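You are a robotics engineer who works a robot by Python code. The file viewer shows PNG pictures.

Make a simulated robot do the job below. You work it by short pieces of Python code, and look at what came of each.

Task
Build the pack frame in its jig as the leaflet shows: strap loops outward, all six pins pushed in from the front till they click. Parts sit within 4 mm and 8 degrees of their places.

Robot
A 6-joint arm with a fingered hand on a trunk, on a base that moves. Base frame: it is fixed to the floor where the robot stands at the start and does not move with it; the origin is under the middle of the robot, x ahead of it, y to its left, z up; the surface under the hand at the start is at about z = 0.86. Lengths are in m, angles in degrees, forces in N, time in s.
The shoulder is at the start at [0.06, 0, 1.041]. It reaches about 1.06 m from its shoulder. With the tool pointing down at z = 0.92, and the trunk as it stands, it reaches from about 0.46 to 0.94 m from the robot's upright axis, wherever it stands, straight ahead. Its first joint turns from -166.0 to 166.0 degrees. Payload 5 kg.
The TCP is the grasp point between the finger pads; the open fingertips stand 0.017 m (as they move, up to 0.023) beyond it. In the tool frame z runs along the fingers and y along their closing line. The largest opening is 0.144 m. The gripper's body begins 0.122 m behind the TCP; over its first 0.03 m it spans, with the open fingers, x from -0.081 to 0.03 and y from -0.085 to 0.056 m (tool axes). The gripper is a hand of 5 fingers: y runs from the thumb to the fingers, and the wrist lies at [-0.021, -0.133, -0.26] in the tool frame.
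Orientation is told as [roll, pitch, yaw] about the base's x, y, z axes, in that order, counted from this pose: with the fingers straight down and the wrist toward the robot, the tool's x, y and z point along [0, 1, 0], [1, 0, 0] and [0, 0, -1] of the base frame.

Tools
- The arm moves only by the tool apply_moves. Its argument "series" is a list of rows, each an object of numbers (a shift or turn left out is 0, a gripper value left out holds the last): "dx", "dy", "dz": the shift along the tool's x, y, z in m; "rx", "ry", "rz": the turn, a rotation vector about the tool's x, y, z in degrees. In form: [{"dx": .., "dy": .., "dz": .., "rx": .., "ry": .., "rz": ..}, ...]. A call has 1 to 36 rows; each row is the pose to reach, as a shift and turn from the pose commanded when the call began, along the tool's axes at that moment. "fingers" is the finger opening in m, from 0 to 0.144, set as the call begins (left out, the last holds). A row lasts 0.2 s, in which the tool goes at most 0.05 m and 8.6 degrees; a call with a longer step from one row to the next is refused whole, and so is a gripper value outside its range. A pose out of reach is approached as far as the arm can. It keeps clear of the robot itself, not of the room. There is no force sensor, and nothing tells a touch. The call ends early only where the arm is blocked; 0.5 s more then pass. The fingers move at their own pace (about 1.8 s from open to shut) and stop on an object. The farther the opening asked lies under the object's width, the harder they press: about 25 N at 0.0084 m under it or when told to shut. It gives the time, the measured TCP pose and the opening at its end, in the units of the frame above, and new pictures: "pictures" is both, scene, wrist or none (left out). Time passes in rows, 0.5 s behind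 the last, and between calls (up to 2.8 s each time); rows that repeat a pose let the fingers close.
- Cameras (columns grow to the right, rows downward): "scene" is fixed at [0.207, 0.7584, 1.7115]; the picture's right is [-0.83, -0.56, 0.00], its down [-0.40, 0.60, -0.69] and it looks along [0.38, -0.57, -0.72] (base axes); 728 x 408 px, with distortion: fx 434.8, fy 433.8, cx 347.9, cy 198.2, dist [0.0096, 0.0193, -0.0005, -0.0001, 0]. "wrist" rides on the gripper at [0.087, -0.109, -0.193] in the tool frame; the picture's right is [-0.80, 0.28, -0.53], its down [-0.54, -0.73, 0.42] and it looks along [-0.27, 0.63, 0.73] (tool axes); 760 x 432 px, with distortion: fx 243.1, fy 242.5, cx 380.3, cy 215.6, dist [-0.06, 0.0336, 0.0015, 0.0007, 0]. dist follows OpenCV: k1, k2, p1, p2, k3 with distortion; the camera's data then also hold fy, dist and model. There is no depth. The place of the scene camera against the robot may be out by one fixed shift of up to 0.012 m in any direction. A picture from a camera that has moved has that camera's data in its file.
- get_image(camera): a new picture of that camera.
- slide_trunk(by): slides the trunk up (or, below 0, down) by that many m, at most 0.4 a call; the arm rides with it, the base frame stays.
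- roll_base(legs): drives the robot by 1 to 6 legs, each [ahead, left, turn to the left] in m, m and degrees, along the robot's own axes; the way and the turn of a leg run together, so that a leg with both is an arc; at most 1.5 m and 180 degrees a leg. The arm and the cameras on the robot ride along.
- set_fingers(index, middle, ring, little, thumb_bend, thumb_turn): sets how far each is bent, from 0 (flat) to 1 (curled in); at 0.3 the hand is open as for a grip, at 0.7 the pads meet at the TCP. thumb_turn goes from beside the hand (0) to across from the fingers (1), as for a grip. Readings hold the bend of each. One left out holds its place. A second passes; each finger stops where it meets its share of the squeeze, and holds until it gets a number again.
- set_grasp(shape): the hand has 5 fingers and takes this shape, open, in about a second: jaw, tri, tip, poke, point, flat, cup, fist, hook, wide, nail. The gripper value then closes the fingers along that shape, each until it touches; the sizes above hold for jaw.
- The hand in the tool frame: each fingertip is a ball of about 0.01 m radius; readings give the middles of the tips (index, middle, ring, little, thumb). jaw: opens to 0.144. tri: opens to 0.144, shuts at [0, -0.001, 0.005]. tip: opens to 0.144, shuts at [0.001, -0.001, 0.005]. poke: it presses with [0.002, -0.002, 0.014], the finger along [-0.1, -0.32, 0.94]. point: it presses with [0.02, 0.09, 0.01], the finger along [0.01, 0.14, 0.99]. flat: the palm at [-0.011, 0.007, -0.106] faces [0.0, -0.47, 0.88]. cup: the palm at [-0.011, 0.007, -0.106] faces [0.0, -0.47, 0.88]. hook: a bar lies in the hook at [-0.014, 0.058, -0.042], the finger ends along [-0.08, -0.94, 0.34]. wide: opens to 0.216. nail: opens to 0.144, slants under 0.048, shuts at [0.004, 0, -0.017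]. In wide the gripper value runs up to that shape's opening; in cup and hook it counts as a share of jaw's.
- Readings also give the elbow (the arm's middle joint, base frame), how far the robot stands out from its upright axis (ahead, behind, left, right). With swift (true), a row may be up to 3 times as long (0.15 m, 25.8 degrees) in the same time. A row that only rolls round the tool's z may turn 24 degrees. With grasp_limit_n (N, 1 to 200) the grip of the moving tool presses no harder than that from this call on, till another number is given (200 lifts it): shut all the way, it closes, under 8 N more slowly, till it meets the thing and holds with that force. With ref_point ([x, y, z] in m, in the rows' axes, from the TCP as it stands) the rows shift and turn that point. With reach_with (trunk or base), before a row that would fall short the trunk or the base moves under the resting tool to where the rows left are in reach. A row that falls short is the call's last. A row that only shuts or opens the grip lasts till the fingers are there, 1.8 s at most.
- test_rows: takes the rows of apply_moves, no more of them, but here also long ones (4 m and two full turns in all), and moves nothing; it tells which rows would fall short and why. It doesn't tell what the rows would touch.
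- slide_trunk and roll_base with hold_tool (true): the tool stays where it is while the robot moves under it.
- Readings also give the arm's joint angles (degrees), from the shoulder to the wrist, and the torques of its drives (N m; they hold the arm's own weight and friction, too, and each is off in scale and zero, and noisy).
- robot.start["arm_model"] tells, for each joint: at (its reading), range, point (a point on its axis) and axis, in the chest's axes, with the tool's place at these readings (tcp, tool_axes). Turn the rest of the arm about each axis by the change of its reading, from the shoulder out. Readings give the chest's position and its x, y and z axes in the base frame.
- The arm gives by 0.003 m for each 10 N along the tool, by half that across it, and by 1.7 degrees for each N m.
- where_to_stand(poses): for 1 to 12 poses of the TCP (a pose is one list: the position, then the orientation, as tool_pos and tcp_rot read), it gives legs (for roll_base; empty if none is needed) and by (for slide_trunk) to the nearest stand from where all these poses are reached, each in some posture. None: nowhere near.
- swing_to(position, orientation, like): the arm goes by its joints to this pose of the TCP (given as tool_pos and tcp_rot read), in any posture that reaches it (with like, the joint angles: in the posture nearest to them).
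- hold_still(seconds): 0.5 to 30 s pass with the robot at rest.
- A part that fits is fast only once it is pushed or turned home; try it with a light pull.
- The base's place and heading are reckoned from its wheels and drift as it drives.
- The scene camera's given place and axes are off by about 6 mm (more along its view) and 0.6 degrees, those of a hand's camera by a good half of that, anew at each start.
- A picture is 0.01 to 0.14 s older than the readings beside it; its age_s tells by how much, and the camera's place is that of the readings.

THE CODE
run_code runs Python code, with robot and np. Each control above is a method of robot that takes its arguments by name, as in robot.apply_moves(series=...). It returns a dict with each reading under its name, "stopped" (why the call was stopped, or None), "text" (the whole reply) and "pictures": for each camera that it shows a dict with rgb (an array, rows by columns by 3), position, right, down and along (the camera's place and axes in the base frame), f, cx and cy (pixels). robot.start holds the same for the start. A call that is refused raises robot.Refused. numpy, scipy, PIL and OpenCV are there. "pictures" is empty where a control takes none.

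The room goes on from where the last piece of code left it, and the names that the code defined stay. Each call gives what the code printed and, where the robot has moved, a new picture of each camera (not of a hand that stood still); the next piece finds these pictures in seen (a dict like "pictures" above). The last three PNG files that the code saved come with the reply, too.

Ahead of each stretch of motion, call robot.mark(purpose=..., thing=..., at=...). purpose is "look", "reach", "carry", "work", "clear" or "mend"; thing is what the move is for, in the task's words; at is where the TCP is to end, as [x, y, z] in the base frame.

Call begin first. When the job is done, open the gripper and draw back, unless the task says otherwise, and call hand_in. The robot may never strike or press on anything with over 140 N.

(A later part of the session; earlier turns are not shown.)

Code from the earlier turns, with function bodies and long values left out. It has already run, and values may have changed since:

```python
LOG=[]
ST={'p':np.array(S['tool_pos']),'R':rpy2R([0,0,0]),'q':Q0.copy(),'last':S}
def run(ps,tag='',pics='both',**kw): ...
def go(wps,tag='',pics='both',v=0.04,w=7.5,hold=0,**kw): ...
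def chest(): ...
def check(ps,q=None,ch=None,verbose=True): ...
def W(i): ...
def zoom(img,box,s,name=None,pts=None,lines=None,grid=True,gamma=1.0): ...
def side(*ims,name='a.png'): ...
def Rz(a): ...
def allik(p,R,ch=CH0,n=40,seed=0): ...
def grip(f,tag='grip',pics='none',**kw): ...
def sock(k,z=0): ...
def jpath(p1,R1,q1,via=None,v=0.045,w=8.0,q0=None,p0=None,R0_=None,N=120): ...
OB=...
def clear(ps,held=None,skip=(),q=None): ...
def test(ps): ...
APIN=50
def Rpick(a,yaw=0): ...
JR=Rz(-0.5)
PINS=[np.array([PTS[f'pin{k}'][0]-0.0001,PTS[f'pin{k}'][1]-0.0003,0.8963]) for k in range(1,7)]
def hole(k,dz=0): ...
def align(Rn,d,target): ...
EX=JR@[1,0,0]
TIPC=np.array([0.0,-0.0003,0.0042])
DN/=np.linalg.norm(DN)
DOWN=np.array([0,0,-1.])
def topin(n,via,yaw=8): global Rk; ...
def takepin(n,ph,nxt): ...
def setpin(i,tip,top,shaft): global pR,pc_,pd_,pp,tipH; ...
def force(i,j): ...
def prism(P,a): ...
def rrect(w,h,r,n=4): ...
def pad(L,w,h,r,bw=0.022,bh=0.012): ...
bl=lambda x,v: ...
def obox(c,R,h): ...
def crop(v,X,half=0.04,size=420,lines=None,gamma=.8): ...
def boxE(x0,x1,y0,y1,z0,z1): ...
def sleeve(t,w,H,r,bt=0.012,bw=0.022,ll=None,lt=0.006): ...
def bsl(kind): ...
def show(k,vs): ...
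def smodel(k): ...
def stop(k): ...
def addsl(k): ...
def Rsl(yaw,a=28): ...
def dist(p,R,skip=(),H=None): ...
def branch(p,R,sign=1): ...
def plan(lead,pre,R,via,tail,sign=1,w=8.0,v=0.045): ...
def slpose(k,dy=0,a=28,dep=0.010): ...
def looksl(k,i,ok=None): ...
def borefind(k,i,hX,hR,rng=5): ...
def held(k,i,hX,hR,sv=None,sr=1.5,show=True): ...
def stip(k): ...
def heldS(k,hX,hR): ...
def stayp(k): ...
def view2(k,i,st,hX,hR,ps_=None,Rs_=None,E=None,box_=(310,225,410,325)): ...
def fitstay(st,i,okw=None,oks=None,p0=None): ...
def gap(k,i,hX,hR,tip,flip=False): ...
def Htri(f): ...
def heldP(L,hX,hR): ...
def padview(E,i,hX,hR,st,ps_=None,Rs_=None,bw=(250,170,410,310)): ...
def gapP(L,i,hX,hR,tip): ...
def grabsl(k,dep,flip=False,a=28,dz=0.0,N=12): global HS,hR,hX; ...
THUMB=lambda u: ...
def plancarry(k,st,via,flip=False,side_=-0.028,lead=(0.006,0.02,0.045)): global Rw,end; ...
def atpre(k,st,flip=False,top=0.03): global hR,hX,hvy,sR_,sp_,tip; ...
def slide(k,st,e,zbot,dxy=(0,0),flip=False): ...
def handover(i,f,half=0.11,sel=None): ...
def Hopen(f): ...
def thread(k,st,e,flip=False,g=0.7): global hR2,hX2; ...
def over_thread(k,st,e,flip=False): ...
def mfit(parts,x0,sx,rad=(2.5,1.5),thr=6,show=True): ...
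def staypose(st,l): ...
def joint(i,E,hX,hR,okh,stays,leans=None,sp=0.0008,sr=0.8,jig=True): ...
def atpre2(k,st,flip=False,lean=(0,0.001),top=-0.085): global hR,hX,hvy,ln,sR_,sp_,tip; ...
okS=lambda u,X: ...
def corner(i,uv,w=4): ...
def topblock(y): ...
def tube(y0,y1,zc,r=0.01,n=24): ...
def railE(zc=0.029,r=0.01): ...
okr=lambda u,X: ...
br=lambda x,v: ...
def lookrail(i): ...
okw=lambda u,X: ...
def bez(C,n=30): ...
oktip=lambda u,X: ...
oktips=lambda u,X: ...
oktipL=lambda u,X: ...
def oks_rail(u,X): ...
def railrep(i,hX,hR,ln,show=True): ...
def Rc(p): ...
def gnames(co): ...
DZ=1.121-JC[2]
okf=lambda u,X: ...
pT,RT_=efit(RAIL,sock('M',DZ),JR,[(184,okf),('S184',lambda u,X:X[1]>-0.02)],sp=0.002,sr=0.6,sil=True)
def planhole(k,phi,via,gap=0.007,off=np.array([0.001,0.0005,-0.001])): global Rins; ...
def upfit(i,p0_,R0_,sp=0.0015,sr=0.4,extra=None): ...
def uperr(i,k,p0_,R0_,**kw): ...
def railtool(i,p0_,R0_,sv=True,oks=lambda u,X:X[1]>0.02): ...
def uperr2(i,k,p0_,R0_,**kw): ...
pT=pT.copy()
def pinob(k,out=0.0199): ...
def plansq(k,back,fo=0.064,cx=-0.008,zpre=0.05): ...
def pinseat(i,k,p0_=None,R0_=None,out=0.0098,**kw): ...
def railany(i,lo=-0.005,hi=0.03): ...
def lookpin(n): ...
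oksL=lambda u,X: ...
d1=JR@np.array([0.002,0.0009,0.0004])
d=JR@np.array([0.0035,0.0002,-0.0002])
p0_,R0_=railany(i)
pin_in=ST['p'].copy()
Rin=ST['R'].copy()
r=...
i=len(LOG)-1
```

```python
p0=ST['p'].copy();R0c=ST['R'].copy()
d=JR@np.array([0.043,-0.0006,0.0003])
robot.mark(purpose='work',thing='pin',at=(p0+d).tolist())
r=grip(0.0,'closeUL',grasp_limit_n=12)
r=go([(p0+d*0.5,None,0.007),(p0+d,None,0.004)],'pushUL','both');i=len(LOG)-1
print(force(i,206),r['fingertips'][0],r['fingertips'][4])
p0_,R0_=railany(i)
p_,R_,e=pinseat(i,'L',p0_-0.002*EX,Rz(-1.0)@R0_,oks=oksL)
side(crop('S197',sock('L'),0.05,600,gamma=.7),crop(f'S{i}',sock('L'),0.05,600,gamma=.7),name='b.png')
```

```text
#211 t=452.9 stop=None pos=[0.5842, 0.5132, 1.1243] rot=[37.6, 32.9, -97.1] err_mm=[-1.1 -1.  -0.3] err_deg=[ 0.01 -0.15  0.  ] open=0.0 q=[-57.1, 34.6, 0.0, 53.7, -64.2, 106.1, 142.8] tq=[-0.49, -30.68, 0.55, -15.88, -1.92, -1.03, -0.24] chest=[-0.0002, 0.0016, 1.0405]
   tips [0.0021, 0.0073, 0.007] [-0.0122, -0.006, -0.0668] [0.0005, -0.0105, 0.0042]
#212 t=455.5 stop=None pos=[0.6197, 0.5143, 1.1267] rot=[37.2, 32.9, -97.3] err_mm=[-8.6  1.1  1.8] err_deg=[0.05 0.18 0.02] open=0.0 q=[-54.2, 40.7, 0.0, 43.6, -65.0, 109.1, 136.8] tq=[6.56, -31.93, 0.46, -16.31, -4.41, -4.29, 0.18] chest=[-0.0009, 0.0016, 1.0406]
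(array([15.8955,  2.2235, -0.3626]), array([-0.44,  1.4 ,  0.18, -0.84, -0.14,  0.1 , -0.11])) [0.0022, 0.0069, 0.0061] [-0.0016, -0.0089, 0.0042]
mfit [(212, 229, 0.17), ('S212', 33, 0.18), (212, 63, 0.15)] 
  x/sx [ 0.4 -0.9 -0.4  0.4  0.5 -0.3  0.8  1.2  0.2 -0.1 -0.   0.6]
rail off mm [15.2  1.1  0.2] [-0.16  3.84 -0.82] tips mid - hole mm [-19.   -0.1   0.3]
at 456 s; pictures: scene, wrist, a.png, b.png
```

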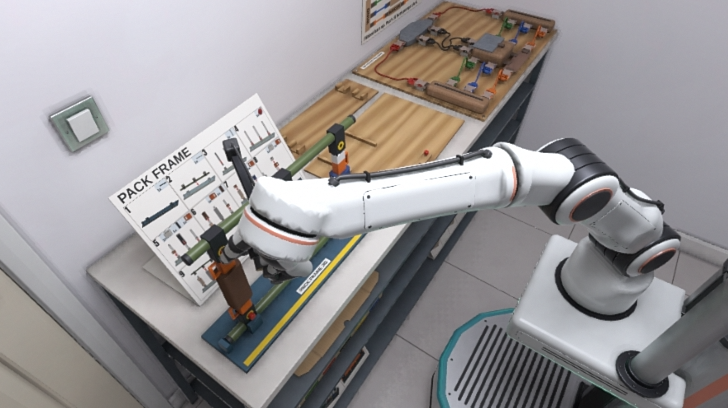

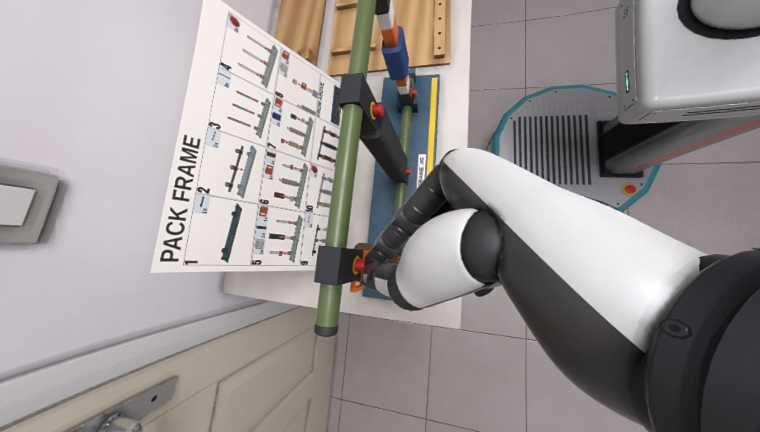

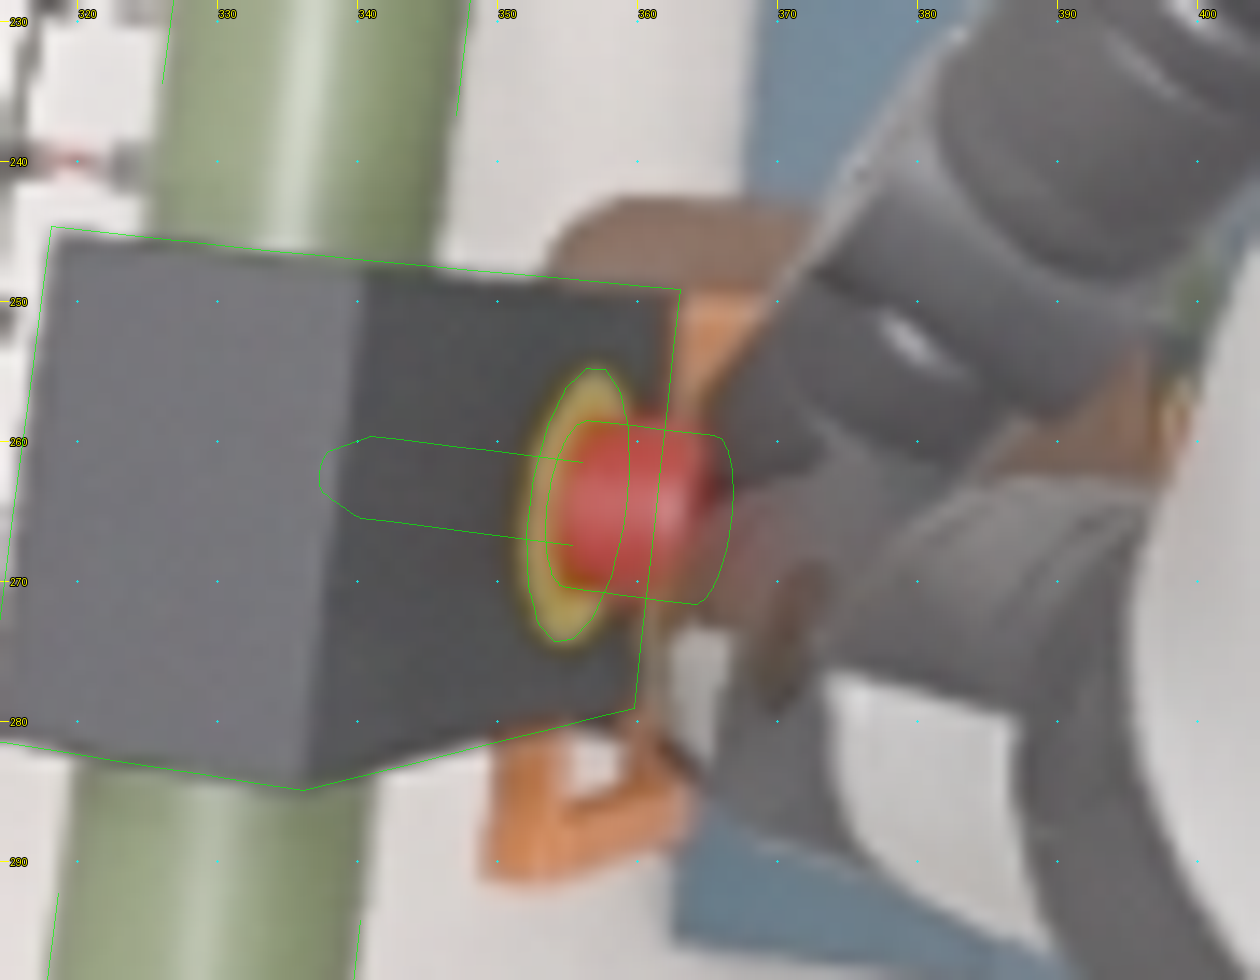

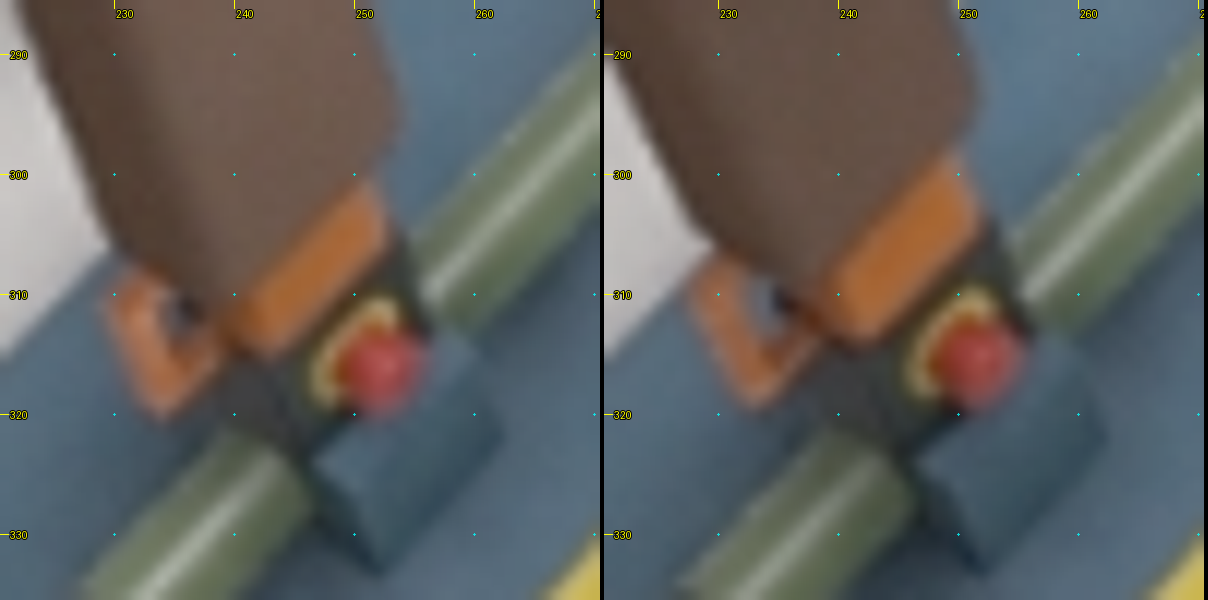

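```python
p0=ST['p'].copy();R0c=ST['R'].copy()
robot.mark(purpose='clear',thing='pin',at=(p0-0.055*EX).tolist())
r=run([(p0-d_*EX,R0c) for d_ in(0.007,0.014,0.021,0.028,0.036,0.046,0.055)],'offUL','both');i=len(LOG)-1
p_,R_,e=pinseat(i,'L',oks=oksL)
OB['upL']=pinob('L',0.0098)
HS=Hopen(0.024);n=5
for yaw in(8,4):
    Rk=align(Rpick(APIN,yaw),DN,DOWN);gp=PINS[n]+[0,0,-0.0047]-Rk@TIPC;pre=gp+[0,0,0.028];q1=[q for q in allik(pre,Rk,chest()) if q[5]>0][0]
    via=[[0.52,0.40,1.14],[0.55,0.05,1.17],[0.575,-0.17,1.06]]
    ps,qq=jpath(pre,Rk,q1,via=via,w=8.3);qs=clear(ps);test(ps+[(gp,Rk)]);print(qs[:,3].max(),check([(gp,Rk)],q=qs[-1],verbose=False)[0].round())
```

```text
#213 t=457.6 stop=None pos=[0.5715, 0.5128, 1.1261] rot=[37.4, 32.8, -97.1] err_mm=[-1.8 -0.9  1.2] err_deg=[-0.07  0.03  0.11] open=0.0 q=[-57.9, 33.2, 0.0, 55.7, -64.2, 106.0, 143.8] tq=[-0.04, -29.88, 0.55, -15.96, -1.86, -0.91, -0.28] chest=[0.0012, 0.0018, 1.0402]
mfit [(213, 259, 0.16), ('S213', 47, 0.13), (213, 86, 0.25)] 
  x/sx [-0.2  0.6 -0.7  0.2  0.2 -0.  -0.2  0.1 -0.1  0.1 -0.5 -0.6]
rail off mm [-0.2  0.4  0.1] [-0.12 -0.06 -0.02] tips mid - hole mm [-50.4   0.7   1.9]
rows 22 ikerr 0.0 qend [   0.    3.    0.  139. -131.   42.   74.] maxstep 9.0 clear(d,row,sphere) {'table': (0.045, 21, 6), 'tray': (0.04, 21, 6), 'stayL': (0.046, 0, 6), 'stayR': (0.055, 8, 0), 'pins': (0.011, 21, 6), 'padM': (0.055, 4, 5), 'padL': (0.051, 0, 5), 'topL': (0.044, 0, 5), 'topR': (0.054, 9, 5), 'railT': (0.041, 0, 6), 'upM': (0.046, 4, 0), 'upL': (0.032, 0, 6)}
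every row is in reach
139.85868317041096 [[   0.    7.    0.  140. -137.   45.   80.]]
rows 22 ikerr 0.0 qend [  -2.    4.    0.  137. -125.   45.   70.] maxstep 9.0 clear(d,row,sphere) {'table': (0.045, 21, 6), 'tray': (0.04, 21, 6), 'stayL': (0.046, 0, 6), 'stayR': (0.056, 8, 0), 'pins': (0.011, 21, 6), 'padM': (0.055, 4, 5), 'padL': (0.051, 0, 5), 'topL': (0.045, 0, 5), 'topR': (0.055, 9, 5), 'railT': (0.041, 0, 6), 'upM': (0.046, 4, 0), 'upL': (0.032, 0, 6)}
every row is in reach
137.29419254426094 [[  -2.    8.    0.  138. -130.   48.   76.]]
at 458 s; pictures: scene, wrist, a.png
```

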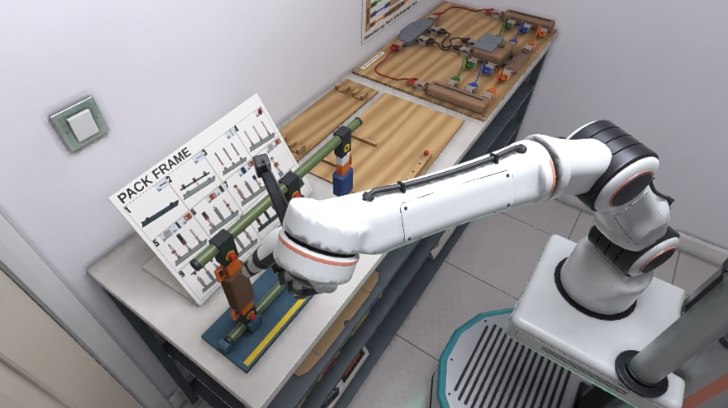

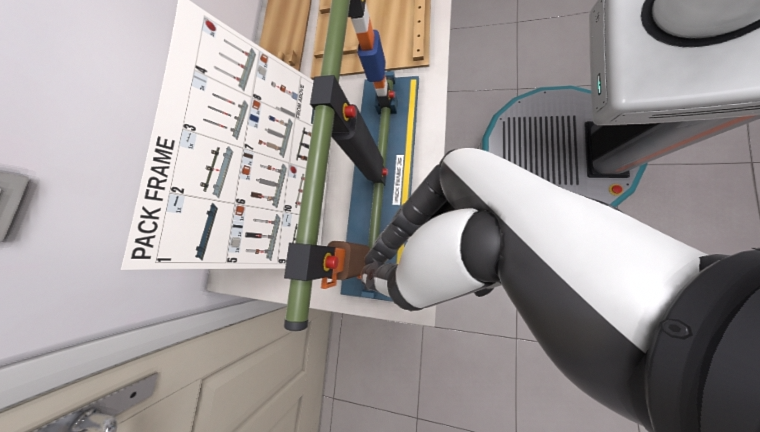

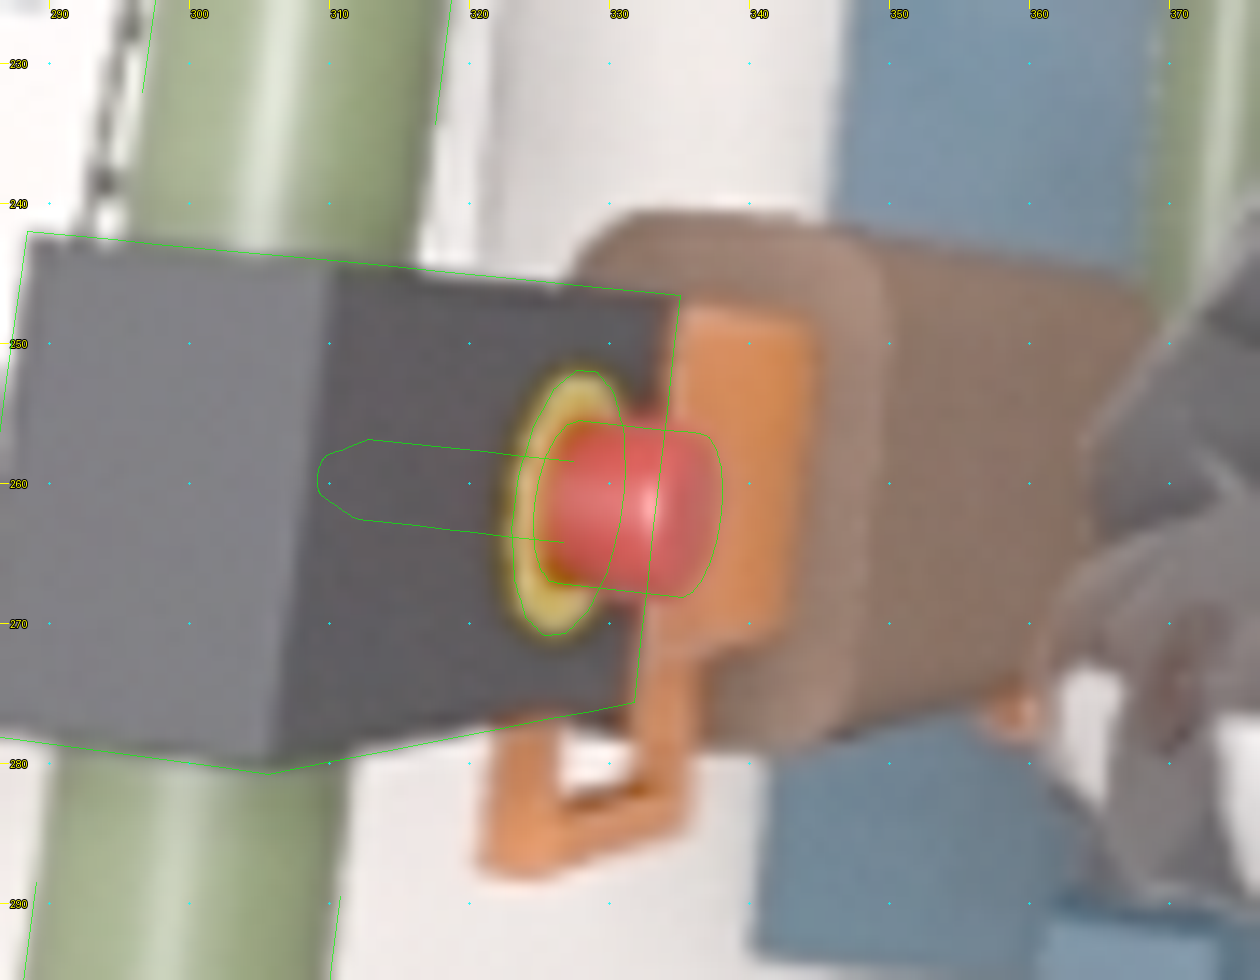

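```python
ph=topin(5,via,yaw=4)
```

```text
rows 22 ikerr 0.0 qend [  -2.    4.    0.  137. -125.   45.   70.] maxstep 9.0 clear(d,row,sphere) {'table': (0.045, 21, 6), 'tray': (0.04, 21, 6), 'stayL': (0.046, 0, 6), 'stayR': (0.056, 8, 0), 'pins': (0.011, 21, 6), 'padM': (0.055, 4, 5), 'padL': (0.051, 0, 5), 'topL': (0.045, 0, 5), 'topR': (0.055, 9, 5), 'railT': (0.041, 0, 6), 'upM': (0.046, 4, 0), 'upL': (0.032, 0, 6)}
every row is in reach
#214 t=462.9 stop=None pos=[0.5738, -0.1614, 0.9227] rot=[-49.6, -5.7, 4.1] err_mm=[-1.9 -0.5  0.3] err_deg=[-0.24  0.02  0.11] open=0.0246 q=[-1.9, 3.9, 0.0, 137.5, -124.5, 45.5, 69.7] tq=[-0.38, -16.7, 0.7, -13.77, -1.44, 1.88, 0.13] chest=[0.0015, 0.0009, 1.0402]
efit [(214, 18, 0.18)] d [ 0.  -0.1  0.1] [ 0.  0. -0.] sd [0.48 0.65 0.31] [0.15 0.15 0.15] []
pin in tool [ 0.021 -0.002  0.023]
at 463 s; pictures: scene, wrist, a.png
```

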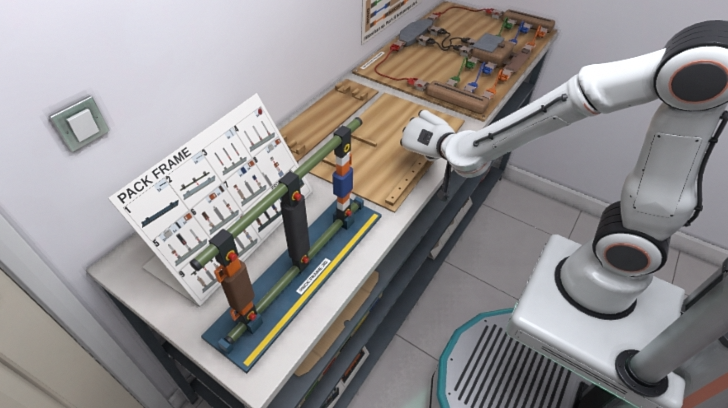

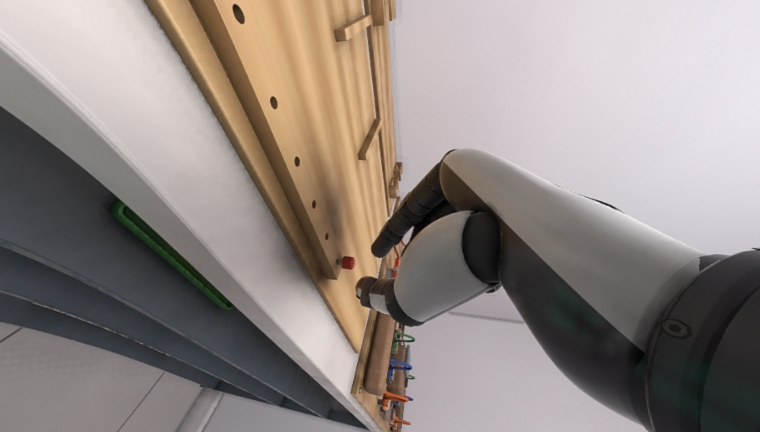

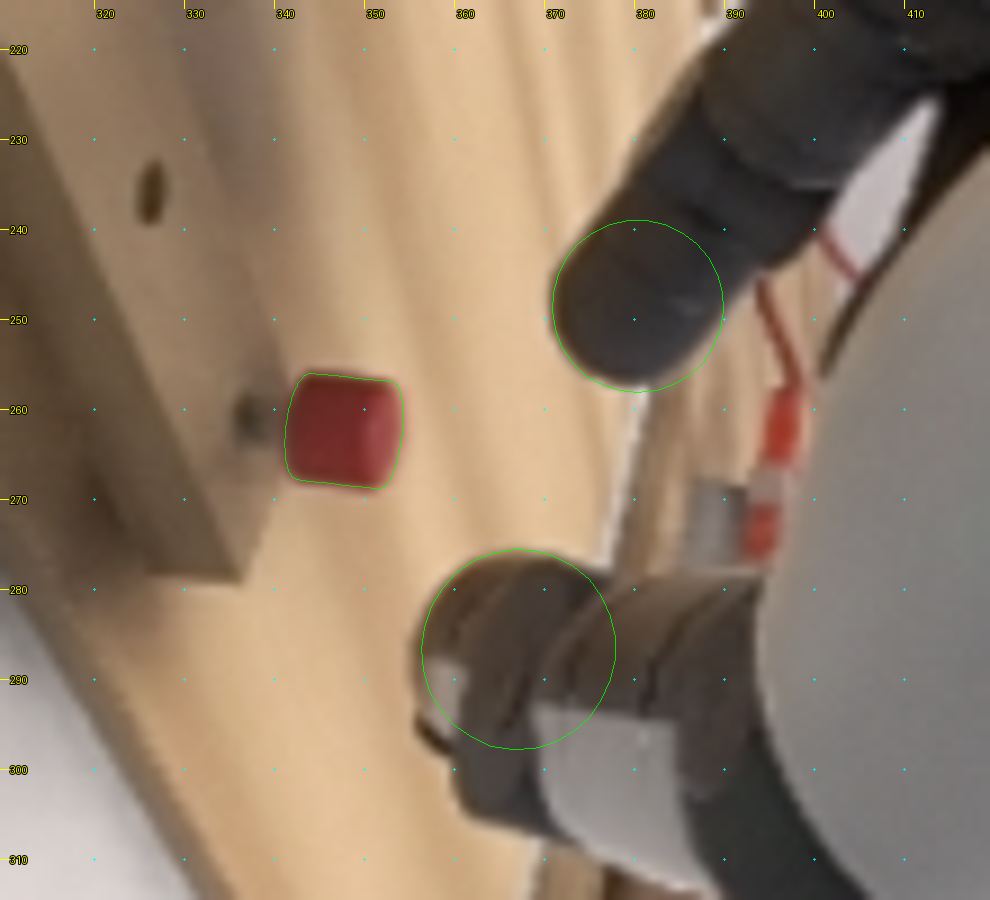

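```python
print(dist(ph+[0,0,-0.0047]-Rk@TIPC,Rk,skip=('pins',),H=Hopen(0.024)))
ok=takepin(5,ph,(hole('R',DZ)-0.03*EX).tolist());print(ok)
```

```text
{'table': (17, 6), 'tray': (12, 6)}
#215 t=464.0 stop=None pos=[0.5762, -0.162, 0.8944] rot=[-49.2, -5.6, 3.9] err_mm=[-0.7 -0.5  0.1] err_deg=[-0.08  0.17  0.04] open=0.0246 q=[-1.5, 8.2, 0.0, 137.6, -130.0, 47.1, 75.8] tq=[-0.26, -17.66, 0.72, -12.43, -1.24, 1.95, 0.05] chest=[0.0016, 0.0008, 1.0403]
efit [(215, 10, 0.07)] d [-0.5 -0.3 -0.4] [0.   0.01 0.  ] sd [0.57 0.74 0.32] [0.3 0.3 0.3] []
off centre mm [ 0.6598 -1.0065 -0.4645]
#216 t=466.1 stop=None pos=[0.576, -0.1622, 0.8947] rot=[-49.1, -5.7, 4.1] err_mm=[-0.9 -0.7  0.4] err_deg=[0.03 0.08 0.25] open=0.0108 q=[-1.5, 8.2, 0.0, 137.7, -130.0, 47.1, 75.7] tq=[-0.6, -17.94, 1.07, -12.77, -1.13, 1.93, 0.03] chest=[0.0016, 0.0008, 1.0403]
#217 t=467.5 stop=None pos=[0.5739, -0.1624, 0.936] rot=[-49.0, -5.8, 4.1] err_mm=[-3.  -0.9  1.7] err_deg=[ 0.13 -0.01  0.26] open=0.0109 q=[-1.5, 2.2, 0.0, 136.9, -121.6, 43.8, 66.9] tq=[-0.22, -17.06, 0.66, -14.64, -1.31, 1.61, -0.04] chest=[0.0014, 0.0008, 1.0402]
[0.0023, 0.0127, 0.0057] [0.0004, -0.0151, 0.0042]
True
at 468 s; pictures: scene, wrist, a.png
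```

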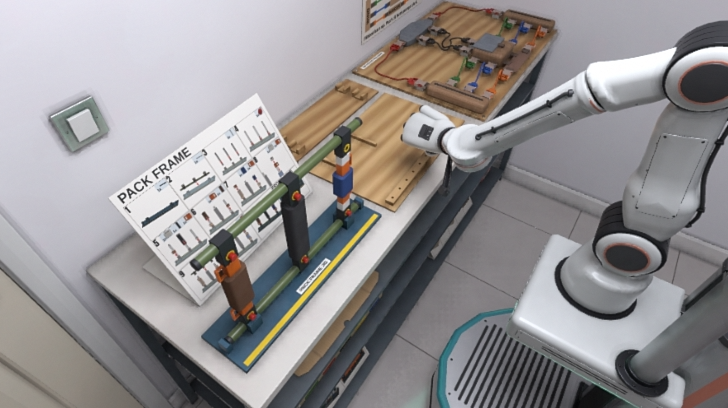

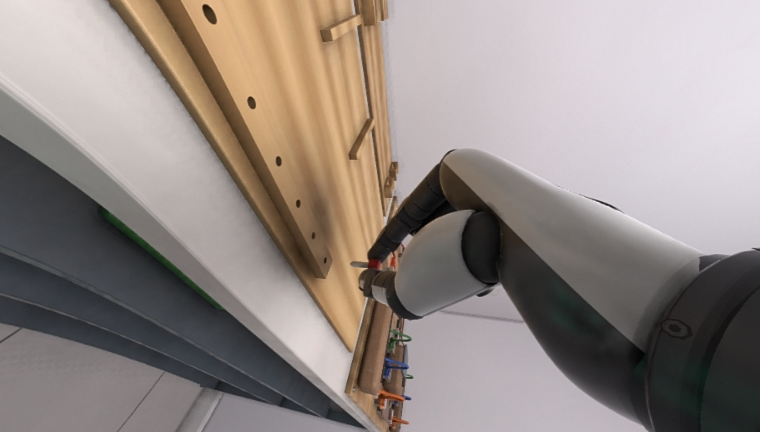

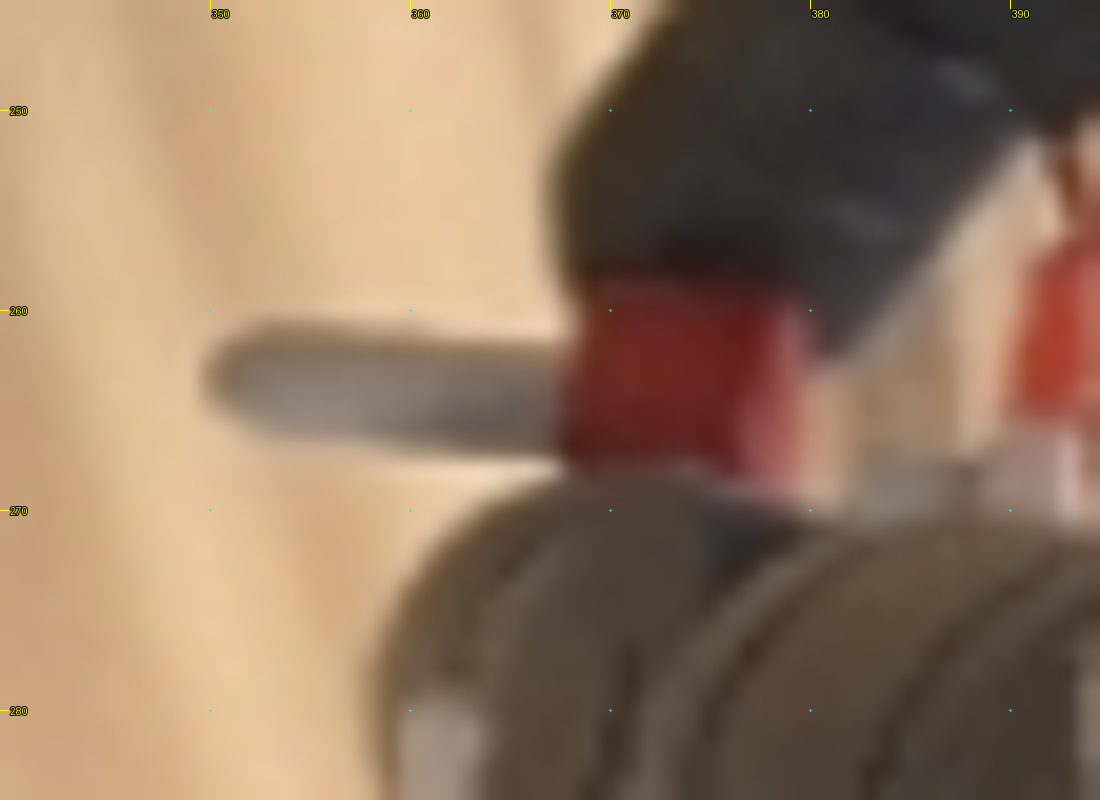

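```python
LEFT=[]
setpin(217,(349.8,263.2),(378.1,265.6),[(355,263.6),(360,264.0),(365,264.5)])
HS=Hopen(0.011)
psR=planhole('R',12,[[0.57,-0.15,1.07],[0.53,0.10,1.13]],off=np.array([0.0015,0.0018,0.0]))
pe,Re=psR[-1];print(dist(pe+0.016*EX,Re,H=Hopen(0.011)));test(psR+[(pe+0.02*EX,Re),(pe+0.042*EX,Re)])
```

```text
centre [0.0011 0.     0.0048] dir [ 0.7484 -0.1113  0.6538] L 0.0296 tip [ 0.0195 -0.0027  0.0208] res [ 0.  -0.2  0.6  0.3 -0.   0.2  0.   1.1  0.   0.5  0.2 -0.2 -0.3 -0. ]
rows 18 ikerr 0.0 qend [-41.  -0.   0. 104. -73.  96. 136.] maxstep 5.0 clear(d,row,sphere) {'table': (0.051, 0, 28), 'tray': (0.045, 0, 28), 'stayR': (0.027, 17, 28), 'pins': (0.015, 0, 28), 'topR': (0.029, 17, 28), 'railT': (0.022, 17, 28)}
rows 21 ikerr 0.0 qend [-39.   2.   0. 102. -73.  94. 135.] maxstep 5.0 clear(d,row,sphere) {'table': (0.051, 0, 28), 'tray': (0.045, 0, 28), 'stayR': (0.007, 20, 28), 'pins': (0.015, 0, 28), 'topR': (0.017, 20, 28), 'railT': (0.002, 20, 28)}
[ -41.  -17.    0.  102. -120.   45.   69.] [ -2.   2.   0. 137. -73.  96. 136.]
every row is in reach
{'stayR': (8, 6), 'topR': (9, 5), 'railT': (2, 6)}
every row is in reach
at 468 s; pictures: scene, wrist
```

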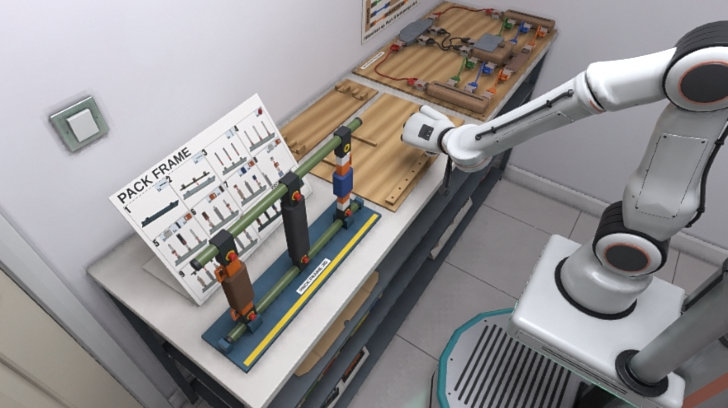

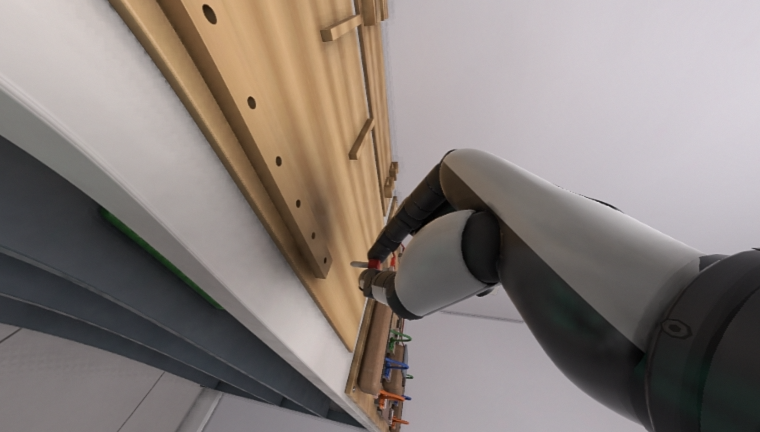

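```python
robot.mark(purpose='carry',thing='pin',at=pe.tolist())
r=run(psR,'preUR','both');i=len(LOG)-1
print(r['fingertips'][0],r['fingertips'][4])
oksR=lambda u,X:X[1]>-0.02
p_,R_,e=uperr2(i,'R',pT,RT_,oks=oksR)
zoom(W(i)['rgb'],(330,245,395,285),20,'c.png',gamma=.7)
```

```text
#218 t=472.8 stop=None pos=[0.5867, 0.175, 1.1233] rot=[39.7, 11.8, -97.0] err_mm=[-1.6 -0.7 -0.6] err_deg=[-0.18  0.1   0.05] open=0.0109 q=[-38.9, 1.7, 0.0, 102.0, -72.9, 94.4, 135.0] tq=[-0.38, -18.26, 0.28, -15.49, -2.53, -0.75, -0.24] chest=[0.0011, -0.0, 1.0414]
[0.0023, 0.0127, 0.0057] [0.0004, -0.0151, 0.0042]
mfit [(218, 178, 0.16), ('S218', 125, 0.18), (218, 130, 0.12)] 
  x/sx [-0.2  0.2 -0.9 -0.5  0.4 -0.1  0.2  0.3  0.  -0.  -0.4 -0.3]
rail off mm [0.1 0.5 0.1] [-0.13 -0.14  0.03] tip-hole mm [-7.6  0.3 -1.3] dir [ 1.     -0.0009 -0.0056]
at 473 s; pictures: scene, wrist, a.png, b.png, c.png
```

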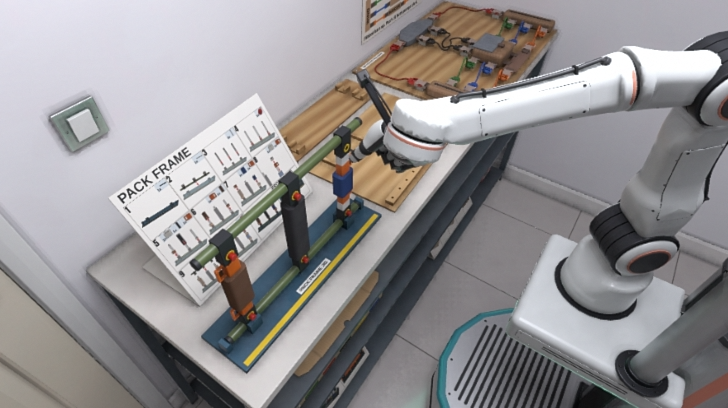

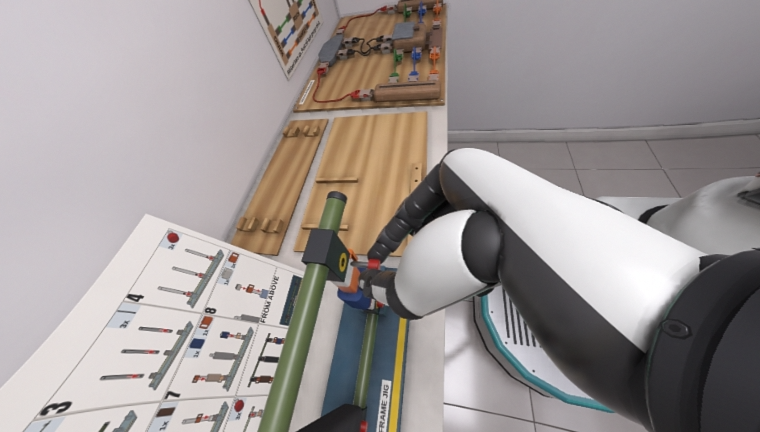

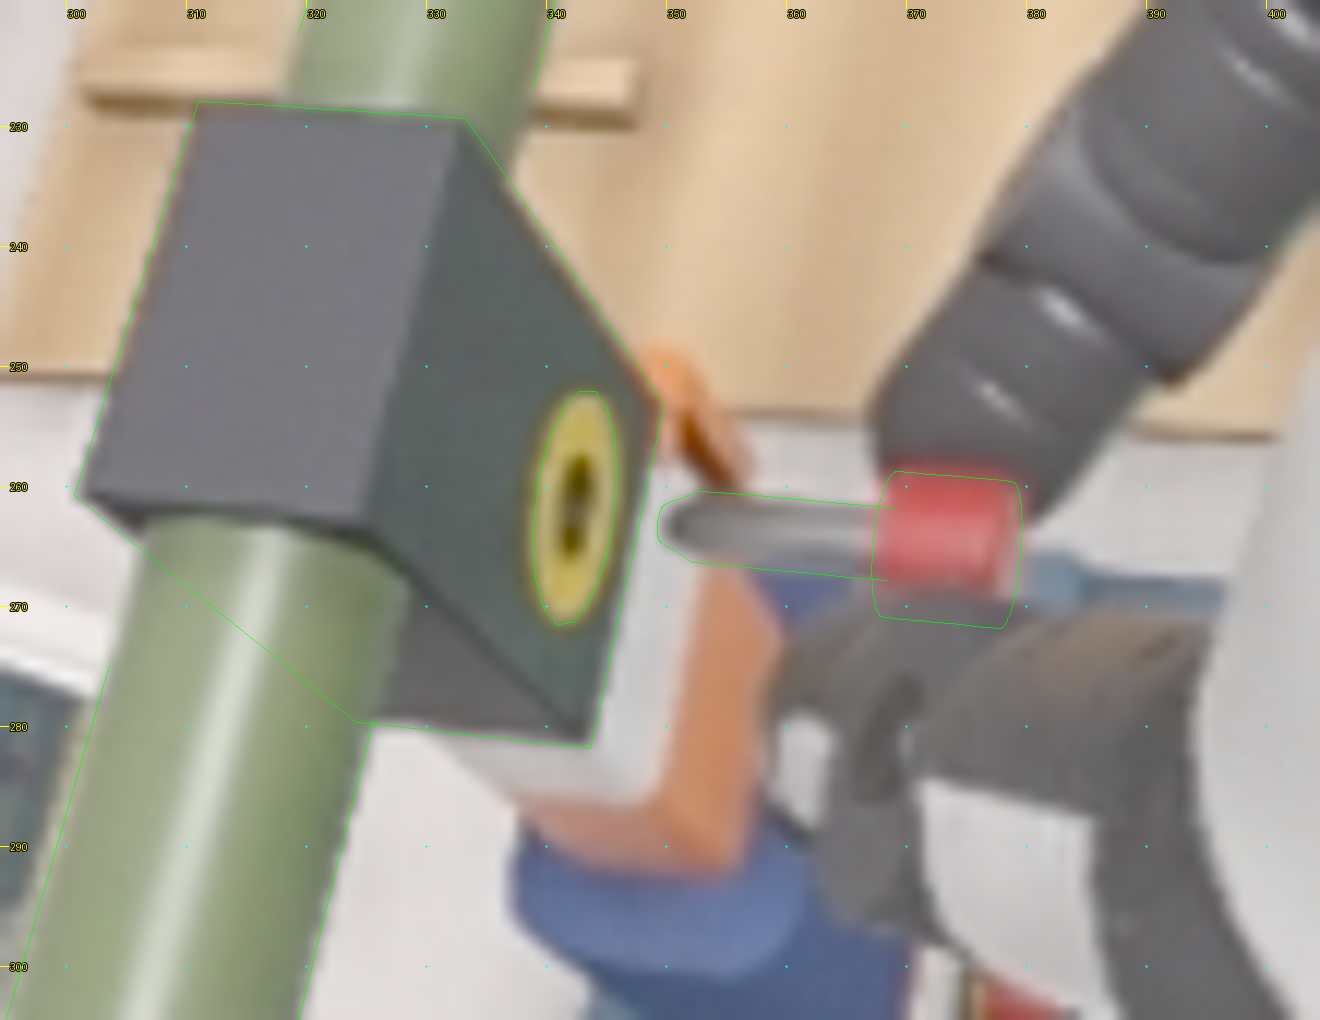

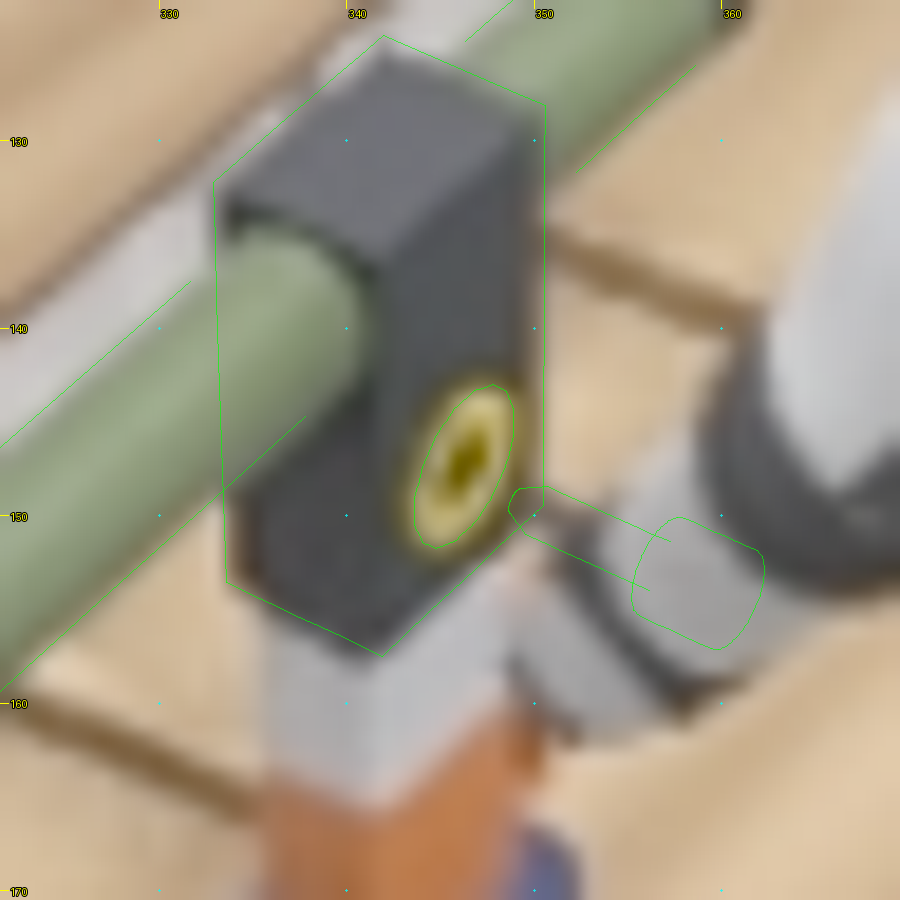

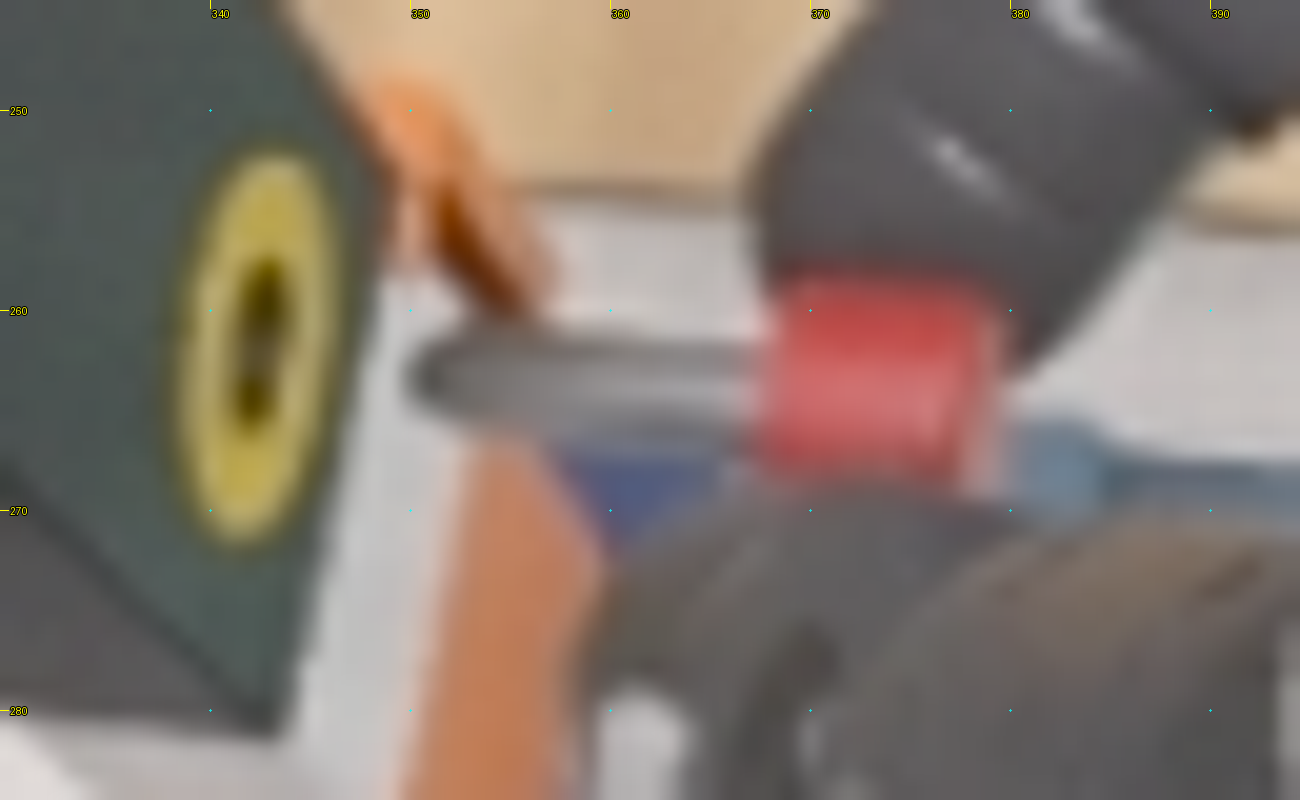

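```python
d1=JR@np.array([0.005,-0.0002,0.0017]);d=JR@np.array([0.0115,-0.0002,0.0017])
robot.mark(purpose='work',thing='pin',at=(ST['p']+d).tolist())
r=go([(ST['p']+d1,None,0.005),(ST['p']+d,None,0.003)],'mouthUR','both');i=len(LOG)-1
print(force(i,218))
p_,R_,e=uperr2(i,'R',*railany(i),oks=oksR)
```

```text
#219 t=474.3 stop=None pos=[0.5989, 0.1747, 1.1272] rot=[39.6, 11.8, -97.1] err_mm=[-0.9 -0.7  1.6] err_deg=[-0.16  0.19 -0.03] open=0.0107 q=[-38.0, 3.2, 0.0, 99.9, -72.8, 94.2, 134.0] tq=[-0.43, -19.05, 0.54, -15.01, -2.61, -0.9, -0.16] chest=[0.0011, 0.0001, 1.0414]
(array([0.2475, 0.1523, 0.3134]), array([ 0.01,  0.65, -0.26, -0.7 ,  0.  ,  0.06, -0.07]))
mfit [(219, 158, 0.17), ('S219', 127, 0.19), (219, 128, 0.14)] 
  x/sx [-0.6  0.7 -1.6 -0.2 -0.1 -0.6 -0.9  0.1 -0.1 -0.5 -0.4  2. ]
rail off mm [2.  0.4 0.1] [-0.16  0.83  0.43] tip-hole mm [1.  0.3 1.2] dir [ 0.9999 -0.0097  0.0119]
at 474 s; pictures: scene, wrist, a.png, b.png
```

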